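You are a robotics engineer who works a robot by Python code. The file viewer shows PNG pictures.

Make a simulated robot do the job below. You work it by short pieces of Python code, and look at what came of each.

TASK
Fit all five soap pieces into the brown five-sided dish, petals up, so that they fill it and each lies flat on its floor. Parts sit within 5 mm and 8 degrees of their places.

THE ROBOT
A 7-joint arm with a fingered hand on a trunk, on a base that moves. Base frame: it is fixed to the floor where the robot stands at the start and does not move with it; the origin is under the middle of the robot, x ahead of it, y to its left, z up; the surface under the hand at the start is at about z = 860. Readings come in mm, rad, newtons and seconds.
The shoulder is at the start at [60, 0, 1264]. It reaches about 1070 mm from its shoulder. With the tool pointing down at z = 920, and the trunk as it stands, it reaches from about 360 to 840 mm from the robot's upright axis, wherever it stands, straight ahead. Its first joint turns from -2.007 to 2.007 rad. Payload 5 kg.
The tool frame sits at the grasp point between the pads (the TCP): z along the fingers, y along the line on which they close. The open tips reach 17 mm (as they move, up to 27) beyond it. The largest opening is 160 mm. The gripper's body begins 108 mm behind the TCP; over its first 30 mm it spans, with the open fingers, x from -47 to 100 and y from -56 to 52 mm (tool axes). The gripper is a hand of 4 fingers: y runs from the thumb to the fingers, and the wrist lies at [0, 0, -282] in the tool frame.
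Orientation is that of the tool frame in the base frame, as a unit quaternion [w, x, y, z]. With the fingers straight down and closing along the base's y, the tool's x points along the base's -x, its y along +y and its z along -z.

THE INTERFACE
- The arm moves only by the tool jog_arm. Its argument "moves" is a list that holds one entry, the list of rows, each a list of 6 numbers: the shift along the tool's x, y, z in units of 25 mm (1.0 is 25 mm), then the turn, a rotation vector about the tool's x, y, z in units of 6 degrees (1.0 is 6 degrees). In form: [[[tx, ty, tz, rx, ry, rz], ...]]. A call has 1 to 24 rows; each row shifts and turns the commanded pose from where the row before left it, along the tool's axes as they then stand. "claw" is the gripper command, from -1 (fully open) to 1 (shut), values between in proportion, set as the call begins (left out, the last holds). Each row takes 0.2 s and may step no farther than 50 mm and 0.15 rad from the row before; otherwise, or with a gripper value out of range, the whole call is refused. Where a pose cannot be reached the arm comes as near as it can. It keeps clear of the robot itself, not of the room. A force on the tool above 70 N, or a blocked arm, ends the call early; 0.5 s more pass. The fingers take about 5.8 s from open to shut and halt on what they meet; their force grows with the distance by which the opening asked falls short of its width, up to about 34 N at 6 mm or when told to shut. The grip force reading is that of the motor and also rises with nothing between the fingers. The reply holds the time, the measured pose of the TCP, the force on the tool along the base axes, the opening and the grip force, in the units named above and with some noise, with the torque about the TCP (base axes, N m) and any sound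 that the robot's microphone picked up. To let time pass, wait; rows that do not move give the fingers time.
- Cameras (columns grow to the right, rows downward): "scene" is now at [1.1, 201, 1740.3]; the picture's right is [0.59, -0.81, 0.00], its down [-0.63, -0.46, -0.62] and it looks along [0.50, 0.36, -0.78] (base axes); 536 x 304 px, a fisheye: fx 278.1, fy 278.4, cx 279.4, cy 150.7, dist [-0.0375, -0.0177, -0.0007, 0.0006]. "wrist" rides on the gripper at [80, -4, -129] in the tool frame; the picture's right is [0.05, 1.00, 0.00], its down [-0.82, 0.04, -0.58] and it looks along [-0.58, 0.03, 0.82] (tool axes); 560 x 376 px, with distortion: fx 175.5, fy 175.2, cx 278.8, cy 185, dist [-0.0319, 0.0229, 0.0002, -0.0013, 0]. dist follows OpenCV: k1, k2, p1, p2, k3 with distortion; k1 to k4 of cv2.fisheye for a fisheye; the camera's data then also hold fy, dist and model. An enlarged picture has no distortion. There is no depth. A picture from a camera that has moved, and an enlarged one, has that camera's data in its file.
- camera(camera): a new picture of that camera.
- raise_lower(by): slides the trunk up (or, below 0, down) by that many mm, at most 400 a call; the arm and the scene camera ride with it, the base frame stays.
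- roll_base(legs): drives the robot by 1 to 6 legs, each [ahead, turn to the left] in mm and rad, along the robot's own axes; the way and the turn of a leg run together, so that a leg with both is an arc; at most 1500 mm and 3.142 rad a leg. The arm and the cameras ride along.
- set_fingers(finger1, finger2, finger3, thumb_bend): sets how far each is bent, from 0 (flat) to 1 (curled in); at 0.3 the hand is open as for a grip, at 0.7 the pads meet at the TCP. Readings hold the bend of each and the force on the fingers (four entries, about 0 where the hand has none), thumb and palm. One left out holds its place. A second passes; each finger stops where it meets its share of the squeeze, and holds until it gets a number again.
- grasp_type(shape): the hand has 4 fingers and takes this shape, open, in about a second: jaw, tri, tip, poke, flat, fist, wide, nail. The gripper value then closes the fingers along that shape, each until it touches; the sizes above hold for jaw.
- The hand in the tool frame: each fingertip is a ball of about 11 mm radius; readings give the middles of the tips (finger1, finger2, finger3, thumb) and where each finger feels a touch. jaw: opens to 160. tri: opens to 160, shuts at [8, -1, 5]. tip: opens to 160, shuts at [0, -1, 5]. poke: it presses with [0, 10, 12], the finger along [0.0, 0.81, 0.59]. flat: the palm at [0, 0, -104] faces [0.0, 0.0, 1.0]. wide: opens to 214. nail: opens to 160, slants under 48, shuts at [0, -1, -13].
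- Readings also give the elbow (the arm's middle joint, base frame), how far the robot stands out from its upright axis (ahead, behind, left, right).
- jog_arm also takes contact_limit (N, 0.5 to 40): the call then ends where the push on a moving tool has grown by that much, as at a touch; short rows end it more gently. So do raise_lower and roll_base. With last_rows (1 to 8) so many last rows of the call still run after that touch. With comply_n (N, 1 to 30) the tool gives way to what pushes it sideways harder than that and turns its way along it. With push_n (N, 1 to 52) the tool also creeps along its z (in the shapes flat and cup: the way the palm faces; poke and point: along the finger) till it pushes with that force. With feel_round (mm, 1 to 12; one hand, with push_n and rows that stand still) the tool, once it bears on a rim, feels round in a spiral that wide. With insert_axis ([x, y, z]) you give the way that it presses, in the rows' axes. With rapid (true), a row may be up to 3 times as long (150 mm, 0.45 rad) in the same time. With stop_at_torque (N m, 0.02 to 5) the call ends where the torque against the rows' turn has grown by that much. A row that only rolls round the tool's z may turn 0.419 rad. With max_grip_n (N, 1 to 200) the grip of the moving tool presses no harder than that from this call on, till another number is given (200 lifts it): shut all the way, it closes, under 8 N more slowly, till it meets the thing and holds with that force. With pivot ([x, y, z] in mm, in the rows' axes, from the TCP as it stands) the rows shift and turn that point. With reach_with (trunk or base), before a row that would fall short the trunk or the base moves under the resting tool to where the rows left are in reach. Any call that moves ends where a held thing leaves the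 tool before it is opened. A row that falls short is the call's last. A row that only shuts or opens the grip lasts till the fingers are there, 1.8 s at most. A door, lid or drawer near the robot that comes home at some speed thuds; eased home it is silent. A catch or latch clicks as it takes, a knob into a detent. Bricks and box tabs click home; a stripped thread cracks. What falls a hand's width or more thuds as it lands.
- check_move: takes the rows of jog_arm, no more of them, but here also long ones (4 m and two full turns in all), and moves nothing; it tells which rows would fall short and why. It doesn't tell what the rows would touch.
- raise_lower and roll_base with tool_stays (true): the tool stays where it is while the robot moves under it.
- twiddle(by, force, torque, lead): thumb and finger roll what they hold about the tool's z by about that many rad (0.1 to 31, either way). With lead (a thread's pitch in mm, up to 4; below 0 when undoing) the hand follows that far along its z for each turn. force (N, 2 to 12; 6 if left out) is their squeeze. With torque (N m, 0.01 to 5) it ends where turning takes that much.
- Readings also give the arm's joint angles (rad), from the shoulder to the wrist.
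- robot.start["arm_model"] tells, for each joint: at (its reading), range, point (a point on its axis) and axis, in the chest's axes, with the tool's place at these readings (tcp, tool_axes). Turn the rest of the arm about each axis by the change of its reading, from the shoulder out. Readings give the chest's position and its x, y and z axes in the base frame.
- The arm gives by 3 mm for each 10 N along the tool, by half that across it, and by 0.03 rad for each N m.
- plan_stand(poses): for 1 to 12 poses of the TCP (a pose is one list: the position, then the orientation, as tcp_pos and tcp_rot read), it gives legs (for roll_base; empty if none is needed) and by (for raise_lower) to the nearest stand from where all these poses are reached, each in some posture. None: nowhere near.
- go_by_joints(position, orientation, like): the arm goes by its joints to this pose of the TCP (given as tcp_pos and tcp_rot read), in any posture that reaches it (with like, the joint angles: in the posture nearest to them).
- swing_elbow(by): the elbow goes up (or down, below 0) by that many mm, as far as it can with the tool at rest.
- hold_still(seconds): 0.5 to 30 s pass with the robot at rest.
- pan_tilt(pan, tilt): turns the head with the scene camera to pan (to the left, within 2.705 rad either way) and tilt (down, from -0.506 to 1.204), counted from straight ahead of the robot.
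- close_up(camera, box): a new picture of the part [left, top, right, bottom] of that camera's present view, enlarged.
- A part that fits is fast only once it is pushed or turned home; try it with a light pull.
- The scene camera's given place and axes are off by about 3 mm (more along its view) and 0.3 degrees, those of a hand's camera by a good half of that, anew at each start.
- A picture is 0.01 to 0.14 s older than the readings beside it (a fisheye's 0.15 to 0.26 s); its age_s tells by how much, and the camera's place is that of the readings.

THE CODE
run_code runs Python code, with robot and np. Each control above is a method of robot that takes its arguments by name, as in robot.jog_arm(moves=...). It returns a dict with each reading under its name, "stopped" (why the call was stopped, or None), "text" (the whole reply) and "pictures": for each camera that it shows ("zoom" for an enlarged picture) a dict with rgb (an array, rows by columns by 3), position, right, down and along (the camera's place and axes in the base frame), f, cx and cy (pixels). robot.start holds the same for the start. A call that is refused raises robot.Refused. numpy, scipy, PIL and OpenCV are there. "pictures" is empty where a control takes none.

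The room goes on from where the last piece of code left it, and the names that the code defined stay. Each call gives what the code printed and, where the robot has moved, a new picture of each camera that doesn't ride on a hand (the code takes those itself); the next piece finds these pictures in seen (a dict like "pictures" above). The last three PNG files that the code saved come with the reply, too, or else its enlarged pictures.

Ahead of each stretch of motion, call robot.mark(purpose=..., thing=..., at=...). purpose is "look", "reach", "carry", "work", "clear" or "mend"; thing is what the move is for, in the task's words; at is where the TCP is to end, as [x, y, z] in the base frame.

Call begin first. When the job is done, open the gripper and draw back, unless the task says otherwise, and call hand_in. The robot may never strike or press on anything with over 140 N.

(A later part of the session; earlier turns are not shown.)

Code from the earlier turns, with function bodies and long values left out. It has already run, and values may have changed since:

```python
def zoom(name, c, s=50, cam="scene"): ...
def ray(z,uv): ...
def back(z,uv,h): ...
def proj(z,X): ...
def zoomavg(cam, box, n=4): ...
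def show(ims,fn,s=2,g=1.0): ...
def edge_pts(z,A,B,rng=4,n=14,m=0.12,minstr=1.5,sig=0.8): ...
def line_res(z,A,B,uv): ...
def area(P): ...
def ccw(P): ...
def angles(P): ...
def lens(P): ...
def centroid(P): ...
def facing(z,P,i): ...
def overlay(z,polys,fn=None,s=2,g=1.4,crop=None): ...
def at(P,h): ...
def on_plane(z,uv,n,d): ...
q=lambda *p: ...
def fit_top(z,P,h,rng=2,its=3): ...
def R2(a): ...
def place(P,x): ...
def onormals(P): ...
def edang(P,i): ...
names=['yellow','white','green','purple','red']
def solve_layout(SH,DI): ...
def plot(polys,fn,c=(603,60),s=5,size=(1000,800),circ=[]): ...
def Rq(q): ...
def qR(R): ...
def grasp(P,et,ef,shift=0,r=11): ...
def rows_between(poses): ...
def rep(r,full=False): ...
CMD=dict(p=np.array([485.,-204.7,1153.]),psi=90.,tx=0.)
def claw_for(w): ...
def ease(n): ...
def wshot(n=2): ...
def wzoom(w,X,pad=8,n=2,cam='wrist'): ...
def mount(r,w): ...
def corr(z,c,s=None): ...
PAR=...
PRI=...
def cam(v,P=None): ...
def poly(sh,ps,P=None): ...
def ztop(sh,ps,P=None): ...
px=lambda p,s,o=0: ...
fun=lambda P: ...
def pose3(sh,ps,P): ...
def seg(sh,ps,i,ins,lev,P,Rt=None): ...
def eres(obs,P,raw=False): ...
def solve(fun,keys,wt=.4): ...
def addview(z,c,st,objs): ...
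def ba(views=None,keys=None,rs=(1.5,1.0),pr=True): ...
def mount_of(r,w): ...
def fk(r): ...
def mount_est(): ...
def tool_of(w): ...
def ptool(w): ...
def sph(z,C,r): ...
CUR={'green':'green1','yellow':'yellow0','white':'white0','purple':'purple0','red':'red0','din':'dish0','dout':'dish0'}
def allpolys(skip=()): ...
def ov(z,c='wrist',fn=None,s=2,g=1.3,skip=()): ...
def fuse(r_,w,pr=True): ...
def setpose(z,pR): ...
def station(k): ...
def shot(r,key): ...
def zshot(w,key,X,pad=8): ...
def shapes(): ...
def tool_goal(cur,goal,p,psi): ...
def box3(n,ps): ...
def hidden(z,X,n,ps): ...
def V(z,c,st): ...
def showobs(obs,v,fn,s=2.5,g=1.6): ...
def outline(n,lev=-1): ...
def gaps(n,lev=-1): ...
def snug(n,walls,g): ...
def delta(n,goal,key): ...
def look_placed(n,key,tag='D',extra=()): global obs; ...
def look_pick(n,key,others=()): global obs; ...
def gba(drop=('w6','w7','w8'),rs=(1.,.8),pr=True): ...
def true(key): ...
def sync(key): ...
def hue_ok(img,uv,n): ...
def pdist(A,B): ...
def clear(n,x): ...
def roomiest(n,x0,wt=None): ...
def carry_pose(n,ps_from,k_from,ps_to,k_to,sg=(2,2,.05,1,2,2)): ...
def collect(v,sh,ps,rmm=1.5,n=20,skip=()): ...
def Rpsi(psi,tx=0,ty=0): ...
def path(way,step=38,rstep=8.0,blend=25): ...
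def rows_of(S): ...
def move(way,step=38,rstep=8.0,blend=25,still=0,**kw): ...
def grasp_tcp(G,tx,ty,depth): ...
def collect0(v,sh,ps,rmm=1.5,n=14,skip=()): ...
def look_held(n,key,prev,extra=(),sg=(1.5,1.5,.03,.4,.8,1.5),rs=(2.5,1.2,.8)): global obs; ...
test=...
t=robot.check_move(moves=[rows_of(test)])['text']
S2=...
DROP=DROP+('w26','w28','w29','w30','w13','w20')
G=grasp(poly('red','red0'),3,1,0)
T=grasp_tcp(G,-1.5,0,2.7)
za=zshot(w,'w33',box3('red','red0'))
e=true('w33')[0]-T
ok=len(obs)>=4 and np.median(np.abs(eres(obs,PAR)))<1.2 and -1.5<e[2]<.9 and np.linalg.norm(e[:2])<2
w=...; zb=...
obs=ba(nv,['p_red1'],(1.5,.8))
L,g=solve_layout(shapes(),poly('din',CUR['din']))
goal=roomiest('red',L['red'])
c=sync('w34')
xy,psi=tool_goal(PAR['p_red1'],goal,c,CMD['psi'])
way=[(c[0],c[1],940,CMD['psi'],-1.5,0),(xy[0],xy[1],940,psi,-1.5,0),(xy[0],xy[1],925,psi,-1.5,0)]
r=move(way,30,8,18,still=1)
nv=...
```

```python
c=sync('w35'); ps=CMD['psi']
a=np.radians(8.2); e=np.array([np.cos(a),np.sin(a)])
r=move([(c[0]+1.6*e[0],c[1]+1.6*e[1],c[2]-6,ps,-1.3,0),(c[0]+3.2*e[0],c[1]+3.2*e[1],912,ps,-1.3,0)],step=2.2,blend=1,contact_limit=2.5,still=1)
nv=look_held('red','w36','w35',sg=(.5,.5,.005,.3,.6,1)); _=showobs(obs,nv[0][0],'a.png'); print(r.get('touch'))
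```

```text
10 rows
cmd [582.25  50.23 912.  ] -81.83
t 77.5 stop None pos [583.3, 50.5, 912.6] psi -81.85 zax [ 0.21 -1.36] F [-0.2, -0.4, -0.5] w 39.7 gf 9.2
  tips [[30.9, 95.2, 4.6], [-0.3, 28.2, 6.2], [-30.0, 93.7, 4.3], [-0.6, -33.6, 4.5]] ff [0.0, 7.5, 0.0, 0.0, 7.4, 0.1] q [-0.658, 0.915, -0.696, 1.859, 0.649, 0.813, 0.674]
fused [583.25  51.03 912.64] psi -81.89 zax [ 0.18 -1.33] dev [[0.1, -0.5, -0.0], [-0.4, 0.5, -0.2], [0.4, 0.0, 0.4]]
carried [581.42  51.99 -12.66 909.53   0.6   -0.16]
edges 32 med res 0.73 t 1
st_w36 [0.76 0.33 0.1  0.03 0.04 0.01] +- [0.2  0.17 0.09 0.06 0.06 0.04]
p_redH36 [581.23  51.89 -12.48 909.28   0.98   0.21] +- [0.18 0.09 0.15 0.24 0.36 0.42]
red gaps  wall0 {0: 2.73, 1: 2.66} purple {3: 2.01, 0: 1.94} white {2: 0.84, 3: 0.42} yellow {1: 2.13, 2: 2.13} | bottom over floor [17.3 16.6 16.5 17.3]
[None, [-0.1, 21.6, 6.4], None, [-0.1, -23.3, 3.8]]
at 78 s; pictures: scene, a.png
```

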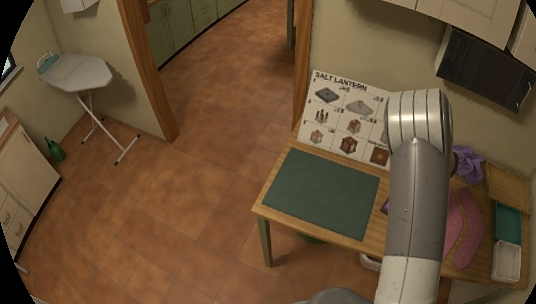

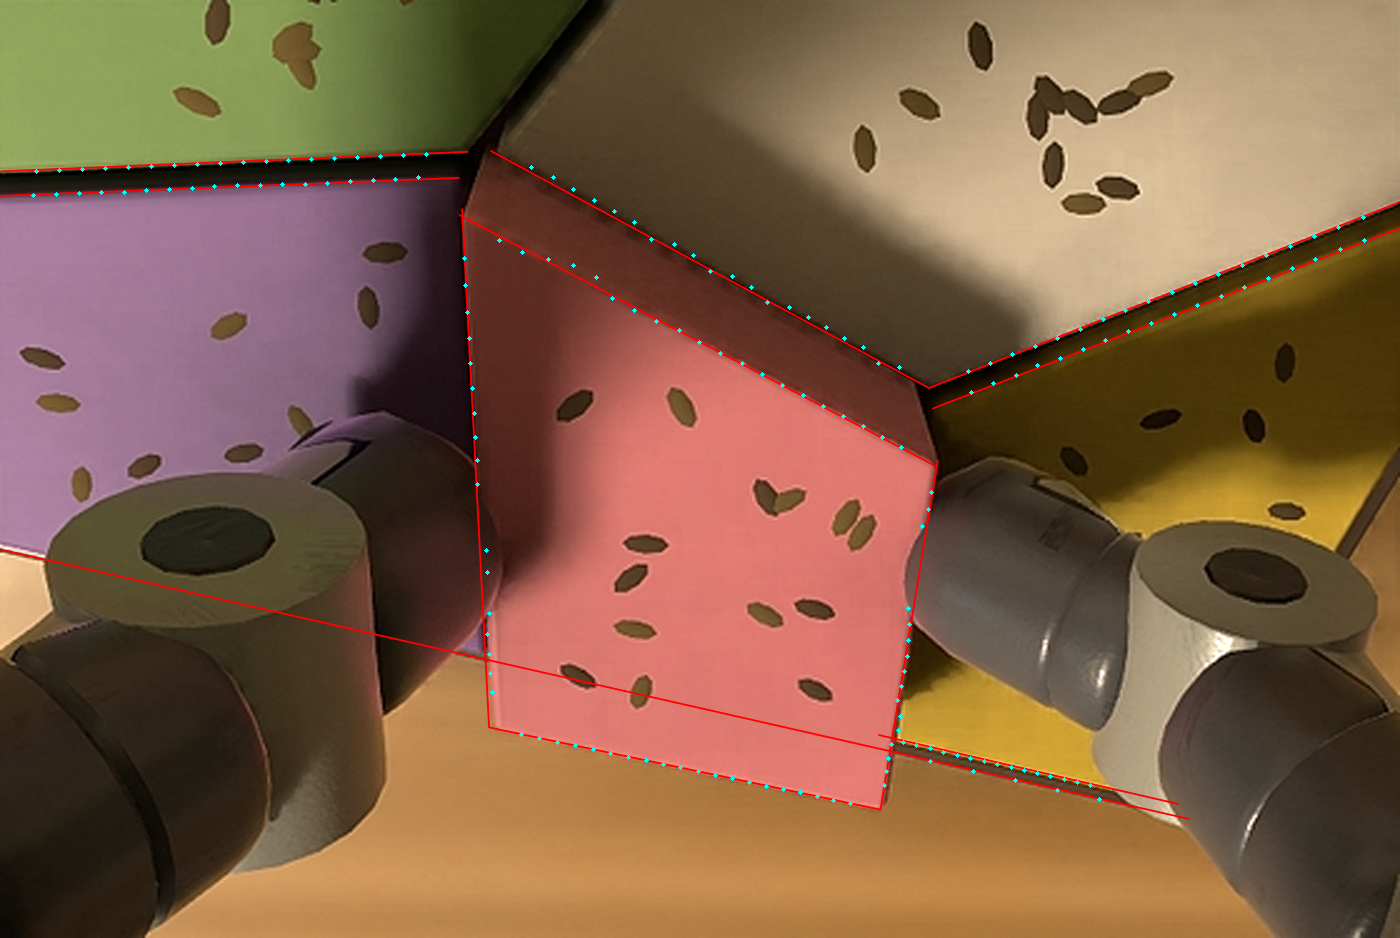

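```python
c=sync('w36')
robot.mark(purpose='clear',thing='red soap piece',at=[float(c[0]),float(c[1]),float(c[2])])
r=rep(robot.jog_arm(moves=[[[0.]*6]],claw=claw_for(51)),True)
nv=look_placed('red','w37'); print(clear('red',PAR['p_redD']))
_=showobs(obs,nv[0][0],'a.png'); show([nv[-1][0]['z']['rgb']],'b.png',2.5,1.6)
```

```text
t 78.8 stop None pos [583.3, 50.6, 912.5] psi -81.85 zax [ 0.21 -1.36] F [0.8, -0.4, -0.3] w 50.4 gf 0.0
  tips [[29.8, 121.0, -12.3], [-0.4, 36.7, 7.1], [-29.2, 120.2, -11.3], [0.2, -38.7, 4.2]] ff [0.0, 0.0, 0.0, 0.1, 0.1, 0.1] q [-0.658, 0.915, -0.696, 1.859, 0.651, 0.813, 0.674]
time: 78.8
tcp_pos: [583.3, 50.6, 912.5]
tcp_rot: [0.012, 0.997, 0.071, 0.001]
contact_force: [0.8, -0.4, -0.3]
mean force: [-0.12, 0.1, -0.16]
moment: [0.0, 0.03, 0.0]
gripper_width: 50.4
grip_force: 0.0
shape: tip
bend: [0.05, 0.57, 0.06, 0.57]
finger forces: [0.0, 0.0, 0.0, 0.1, 0.1, 0.1]
fingertips: [[29.8, 121.0, -12.3], [-0.4, 36.7, 7.1], [-29.2, 120.2, -11.3], [0.2, -38.7, 4.2]]
joint angles: [-0.658, 0.915, -0.696, 1.859, 0.651, 0.813, 0.674]
elbow: [331.4, 180.8, 1475.6]
joints allow a turn about the tool's z of: [2.793, -4.887]
trunk travel left (down, up): [-873.0, 117.0]
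robot x, y, heading: [2.3, 2.3, -0.004]
stands out: [689.0, 302.0, 345.0, 345.0]
chest position: [-0.1, 0.9, 1263.2]
chest axes: [[1.0, 0.0, -0.0001], [0.0, 1.0, -0.0001], [0.0001, 0.0001, 1.0]]
head pan, tilt: [0.628, 0.902]
fused [583.32  51.2  912.57] psi -81.92 zax [ 0.19 -1.31] dev [[-0.0, -0.6, -0.1], [-0.3, 0.6, -0.2], [0.4, -0.0, 0.3]]
edges 36 med res 0.85 t 1
st_w37 [ 0.79  0.41  0.18  0.05  0.06 -0.02] +- [0.19 0.16 0.08 0.05 0.06 0.04]
p_redD [581.52  52.06 -12.34] +- [0.09 0.07 0.15]
red gaps  wall0 {0: 3.09, 1: 3.13} purple {3: 2.21, 0: 2.28} white {2: 0.37, 3: 0.07} yellow {1: 1.77, 2: 1.88} | bottom over floor [0. 0. 0. 0.]
[ 3.09 43.77 56.   41.49 48.8   1.77  0.08  0.61  2.21]
at 79 s; pictures: scene, a.png, b.png
```

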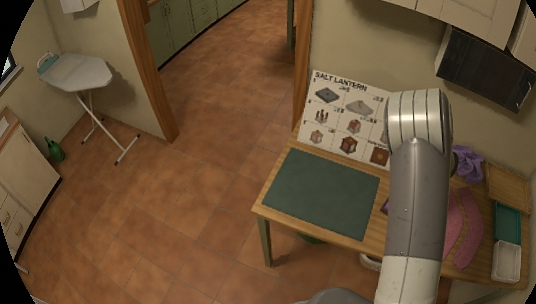

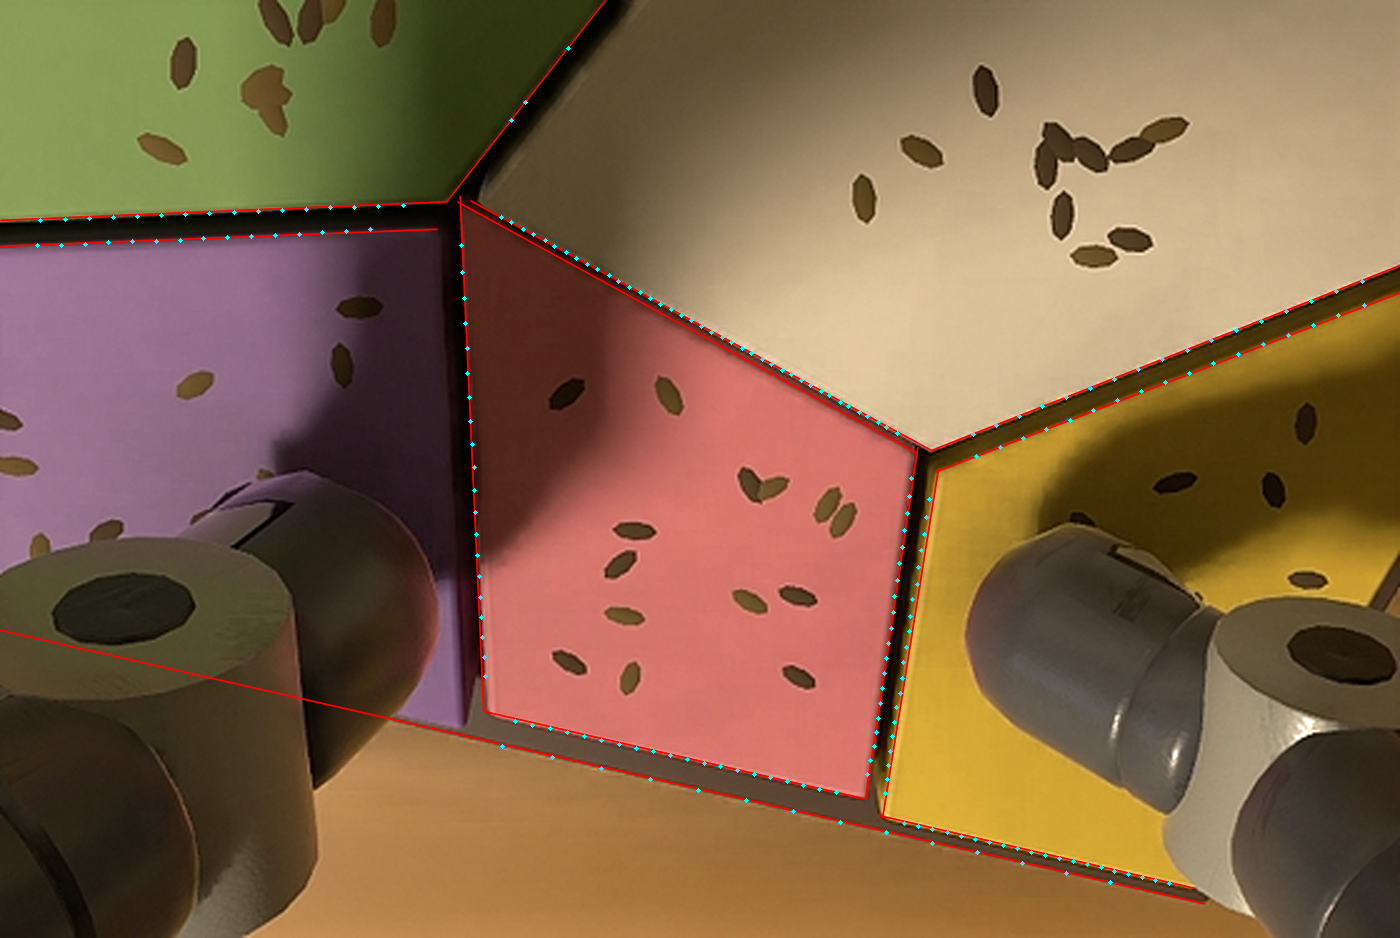

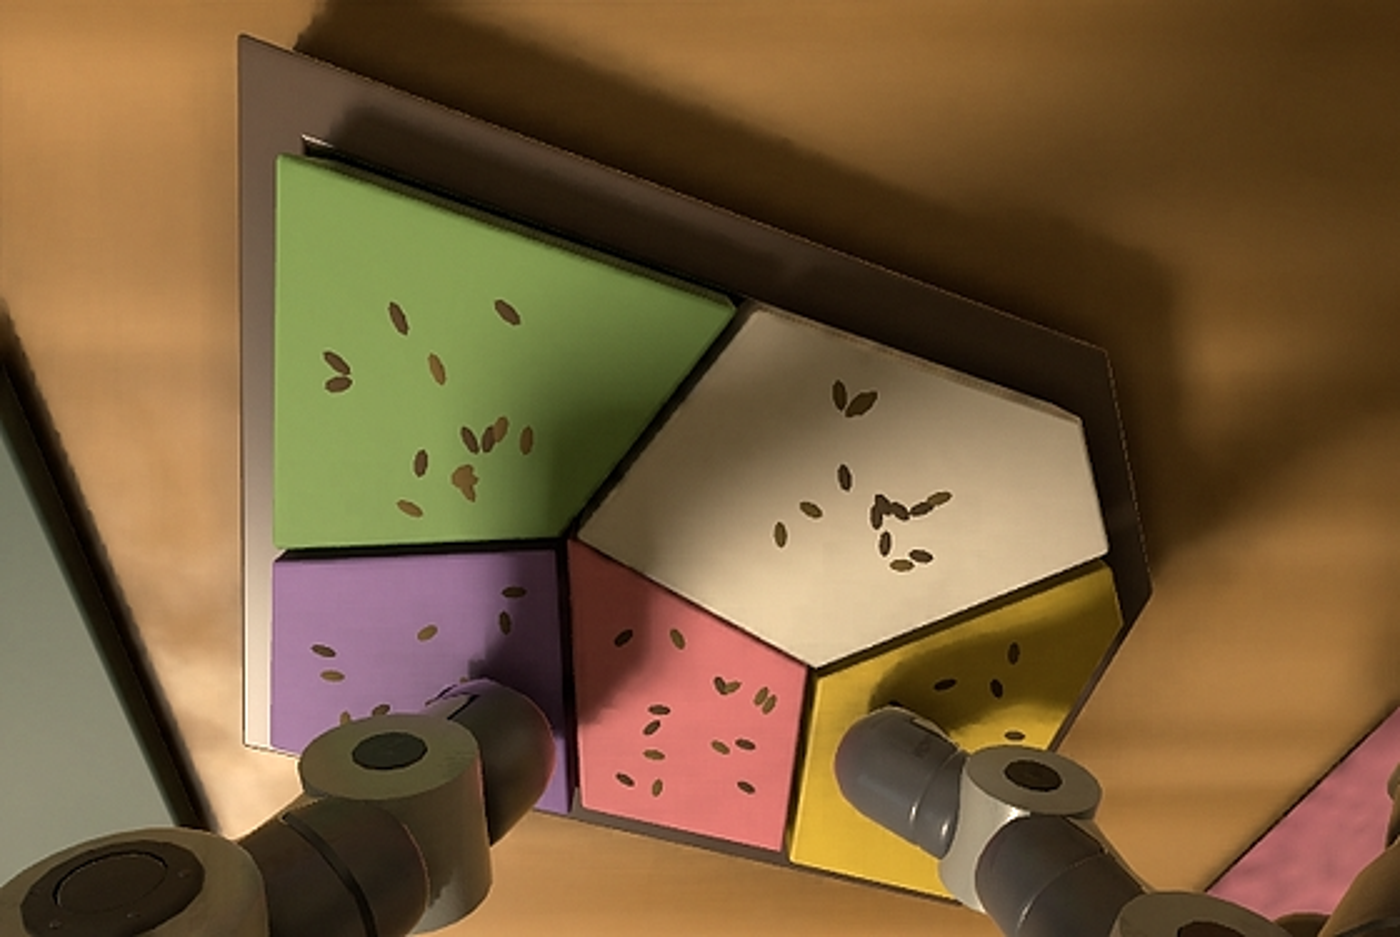

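```python
c=sync('w37'); ps=CMD['psi']
way=[(c[0],c[1],975,ps,0,0),(510,-170,1070,ps,0,0)]
t=robot.check_move(moves=[rows_of(path(way,30,8,25))])['text']; print(t)
robot.mark(purpose='clear',thing='brown five-sided dish',at=[510,-170,1070])
r=move(way,24,8,25,claw=-1)
S3=zoomavg('scene',[379,186,427,234],3); show([S3['rgb']],'a.png',2,1.5)
w=shot(r,'w38'); show([w['rgb']],'b.png',2,1.3)
vs=[]
for n in names:
    PAR['p_'+n+'DF']=np.r_[PAR['p_'+n+'D'],ztop(n,n+'D'),0,0]; PRI['p_'+n+'DF']=(PAR['p_'+n+'DF'].copy(),np.array([5,5,.2,5,8,8])); CUR[n]=n+'DF'
objs=['dish0']+[n+'DF' for n in names]
vs=addview(S3,'scene','s3',objs)+addview(nv[-1][0]['z'],'wrist','w37',objs)
obs=ba(vs,['st_s3','st_w37']+['p_'+n+'DF' for n in names],(1.,.8))
for n in names:
    gaps(n); x=PAR['p_'+n+'DF']; print('   off layout mm',np.linalg.norm(x[:2]-L[n][:2]).round(1),'deg',round((np.degrees(x[2]-L[n][2])+180)%360-180,1))
```

```text
every row is in reach
fingertips at the last pose, as now bent (base frame): [[557.0, -285.0, 1082.0], [515.0, -206.0, 1063.0], [497.0, -293.0, 1081.0], [505.0, -132.0, 1066.0]]
16 rows
cmd [ 510. -170. 1070.] -81.83
t 82.5 stop None pos [509.3, -169.8, 1069.7] psi -81.98 zax [-0.11 -0.01] F [0.0, -0.3, 0.5] w 159.0 gf 0.1
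  tips [[29.4, 123.9, -14.2], [-0.3, 89.8, 6.3], [-29.9, 123.8, -14.2], [0.0, -92.5, 4.5]] ff [0.1, 0.0, 0.1, 0.1, 0.0, 0.0] q [-0.403, 0.564, -0.934, 2.0, 0.319, 1.021, 0.3]
fused [ 508.91 -169.85 1069.59] psi -81.89 zax [-0.  -0.1] dev [[0.4, 0.0, 0.1], [-0.2, 0.1, 0.1], [-0.3, -0.2, -0.3]]
edges 46 med res 0.33 t 2
st_s3 [-0.03  0.02  0.   -0.01  0.   -0.02] +- [0.28 0.28 0.29 0.02 0.02 0.03]
st_w37 [ 0.73  0.32  0.19 -0.02  0.06  0.06] +- [0.21 0.21 0.12 0.06 0.06 0.06]
p_yellowDF [583.4    0.67 170.15 892.42  -0.8   -0.28] +- [0.14 0.1  0.19 0.17 0.5  0.31]
p_whiteDF [627.26  31.95   1.85 892.34  -0.11  -0.26] +- [0.1  0.12 0.14 0.16 0.28 0.38]
p_greenDF [633.15  98.22   2.03 892.17  -0.07   0.15] +- [0.14 0.13 0.17 0.17 0.43 0.46]
p_purpleDF [581.57 101.49  14.43 891.88   0.11  -0.92] +- [0.17 0.14 0.28 0.26 0.77 0.47]
p_redDF [581.1   52.1  -12.15 891.21  -0.16   1.61] +- [0.17 0.11 0.19 0.31 0.65 0.71]
yellow gaps  wall0 {3: 1.09, 4: 1.08} wall1 {0: 0.57, 4: 0.61} wall2 {0: 0.71, 1: 0.73} red {2: 2.07, 3: 1.89} white {1: 2.05, 2: 1.96} | bottom over floor [ 0.6  0.5 -0.3 -0.4  0.1]
   off layout mm 0.4 deg -0.1
white gaps  wall2 {1: 0.23, 2: 0.36} wall3 {2: 0.39, 3: 0.6} yellow {0: 1.93, 1: 2.02} red {4: 0.73, 0: 0.73} green {3: 1.72, 4: 1.45} | bottom over floor [-0.1  0.1  0.1  0.1 -0.2]
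   off layout mm 0.8 deg 0.1
green gaps  wall3 {2: 1.39, 3: 1.68} wall4 {0: 0.64, 3: 0.38} white {1: 1.4, 2: 1.67} purple {0: 1.52, 1: 1.72} | bottom over floor [-0.1 -0.1 -0.2 -0.3]
   off layout mm 0.7 deg 0.2
purple gaps  wall0 {0: 0.53, 1: 0.58} wall4 {0: 0.21, 3: 0.22} green {2: 1.4, 3: 1.2} red {1: 2.13, 2: 1.99} | bottom over floor [-0.7 -0.9 -0.  -0.1]
   off layout mm 1.4 deg 0.0
red gaps  wall0 {0: 1.97, 1: 2.16} purple {3: 1.96, 0: 2.1} white {2: 1.22, 3: 1.22} yellow {1: 1.58, 2: 1.76} | bottom over floor [-0.5 -0.3 -1.5 -2.1]
   off layout mm 1.6 deg 0.1
at 83 s; pictures: scene, a.png, b.png
```

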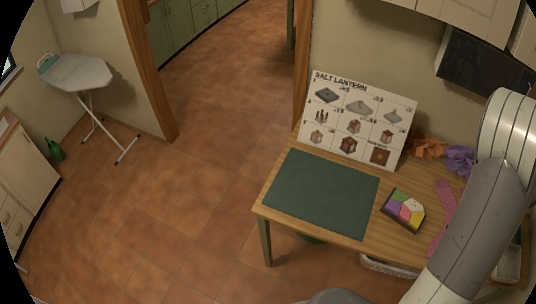

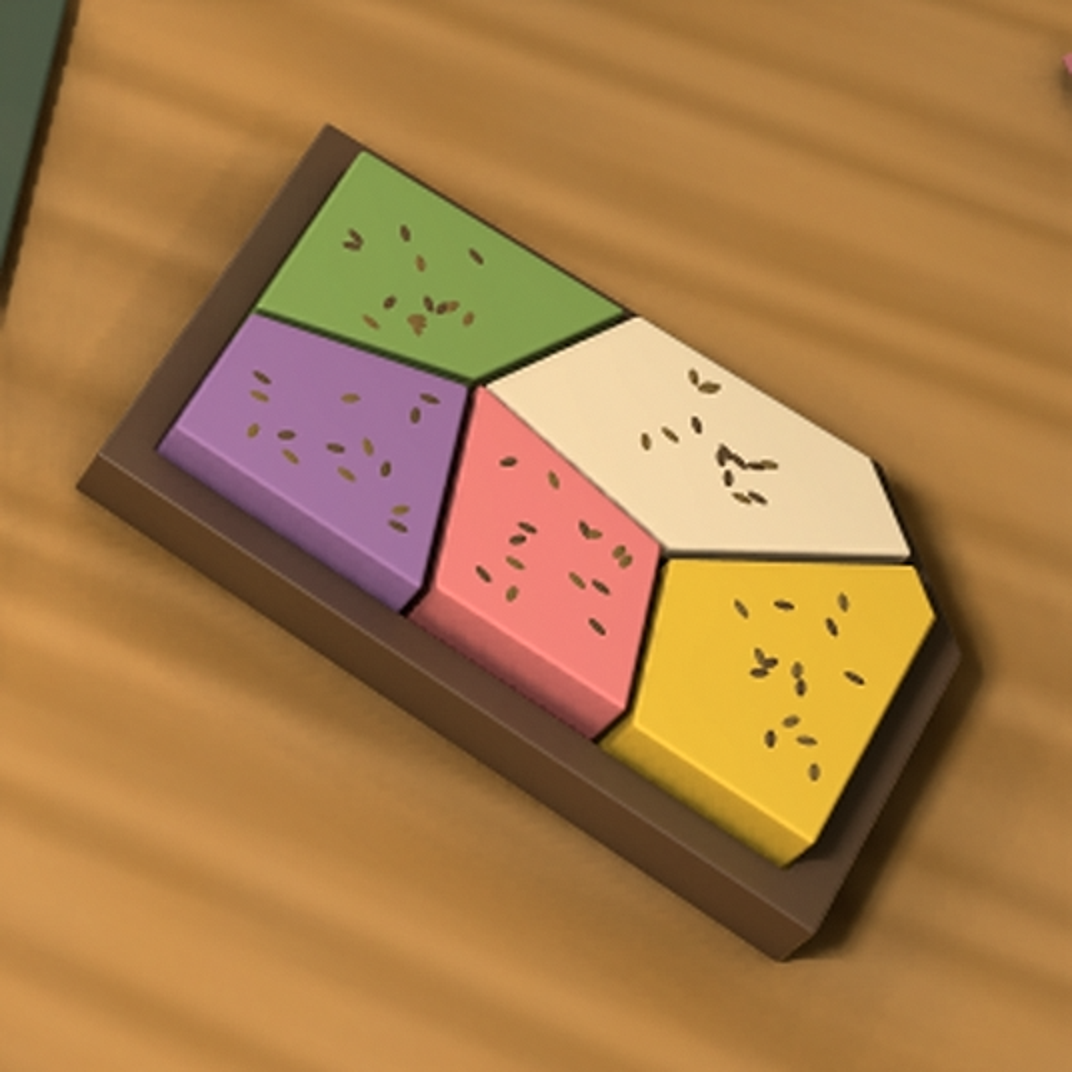

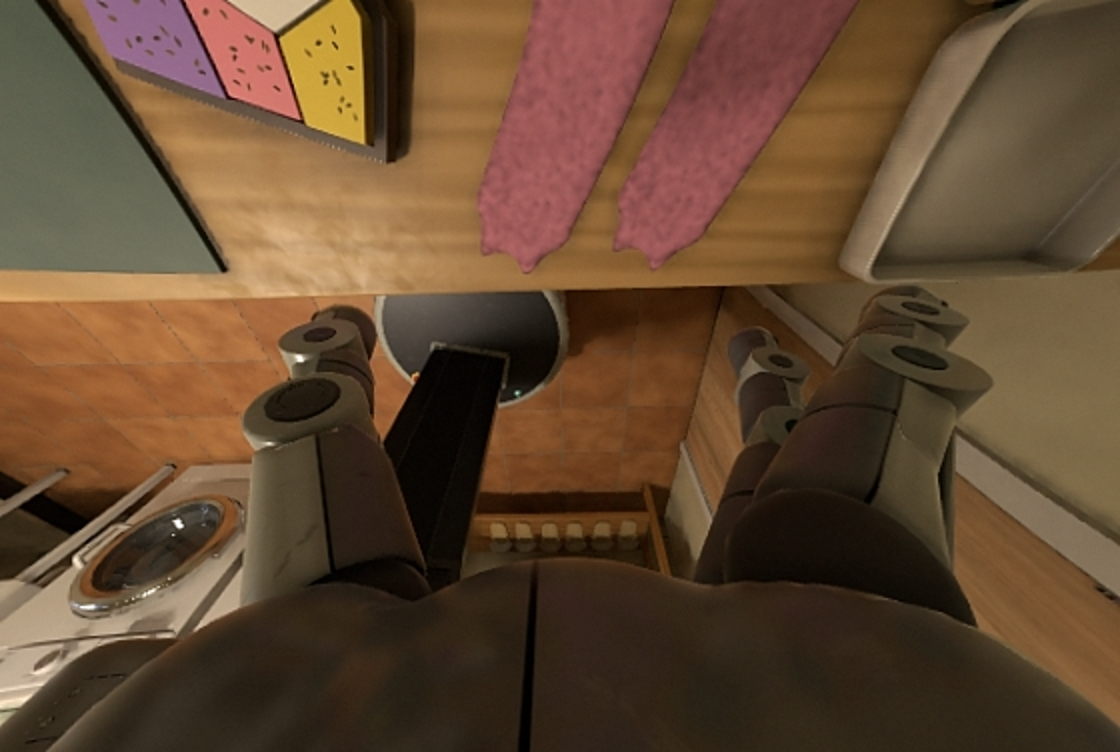

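Request:
hand_in()

```text
Handed in.
```

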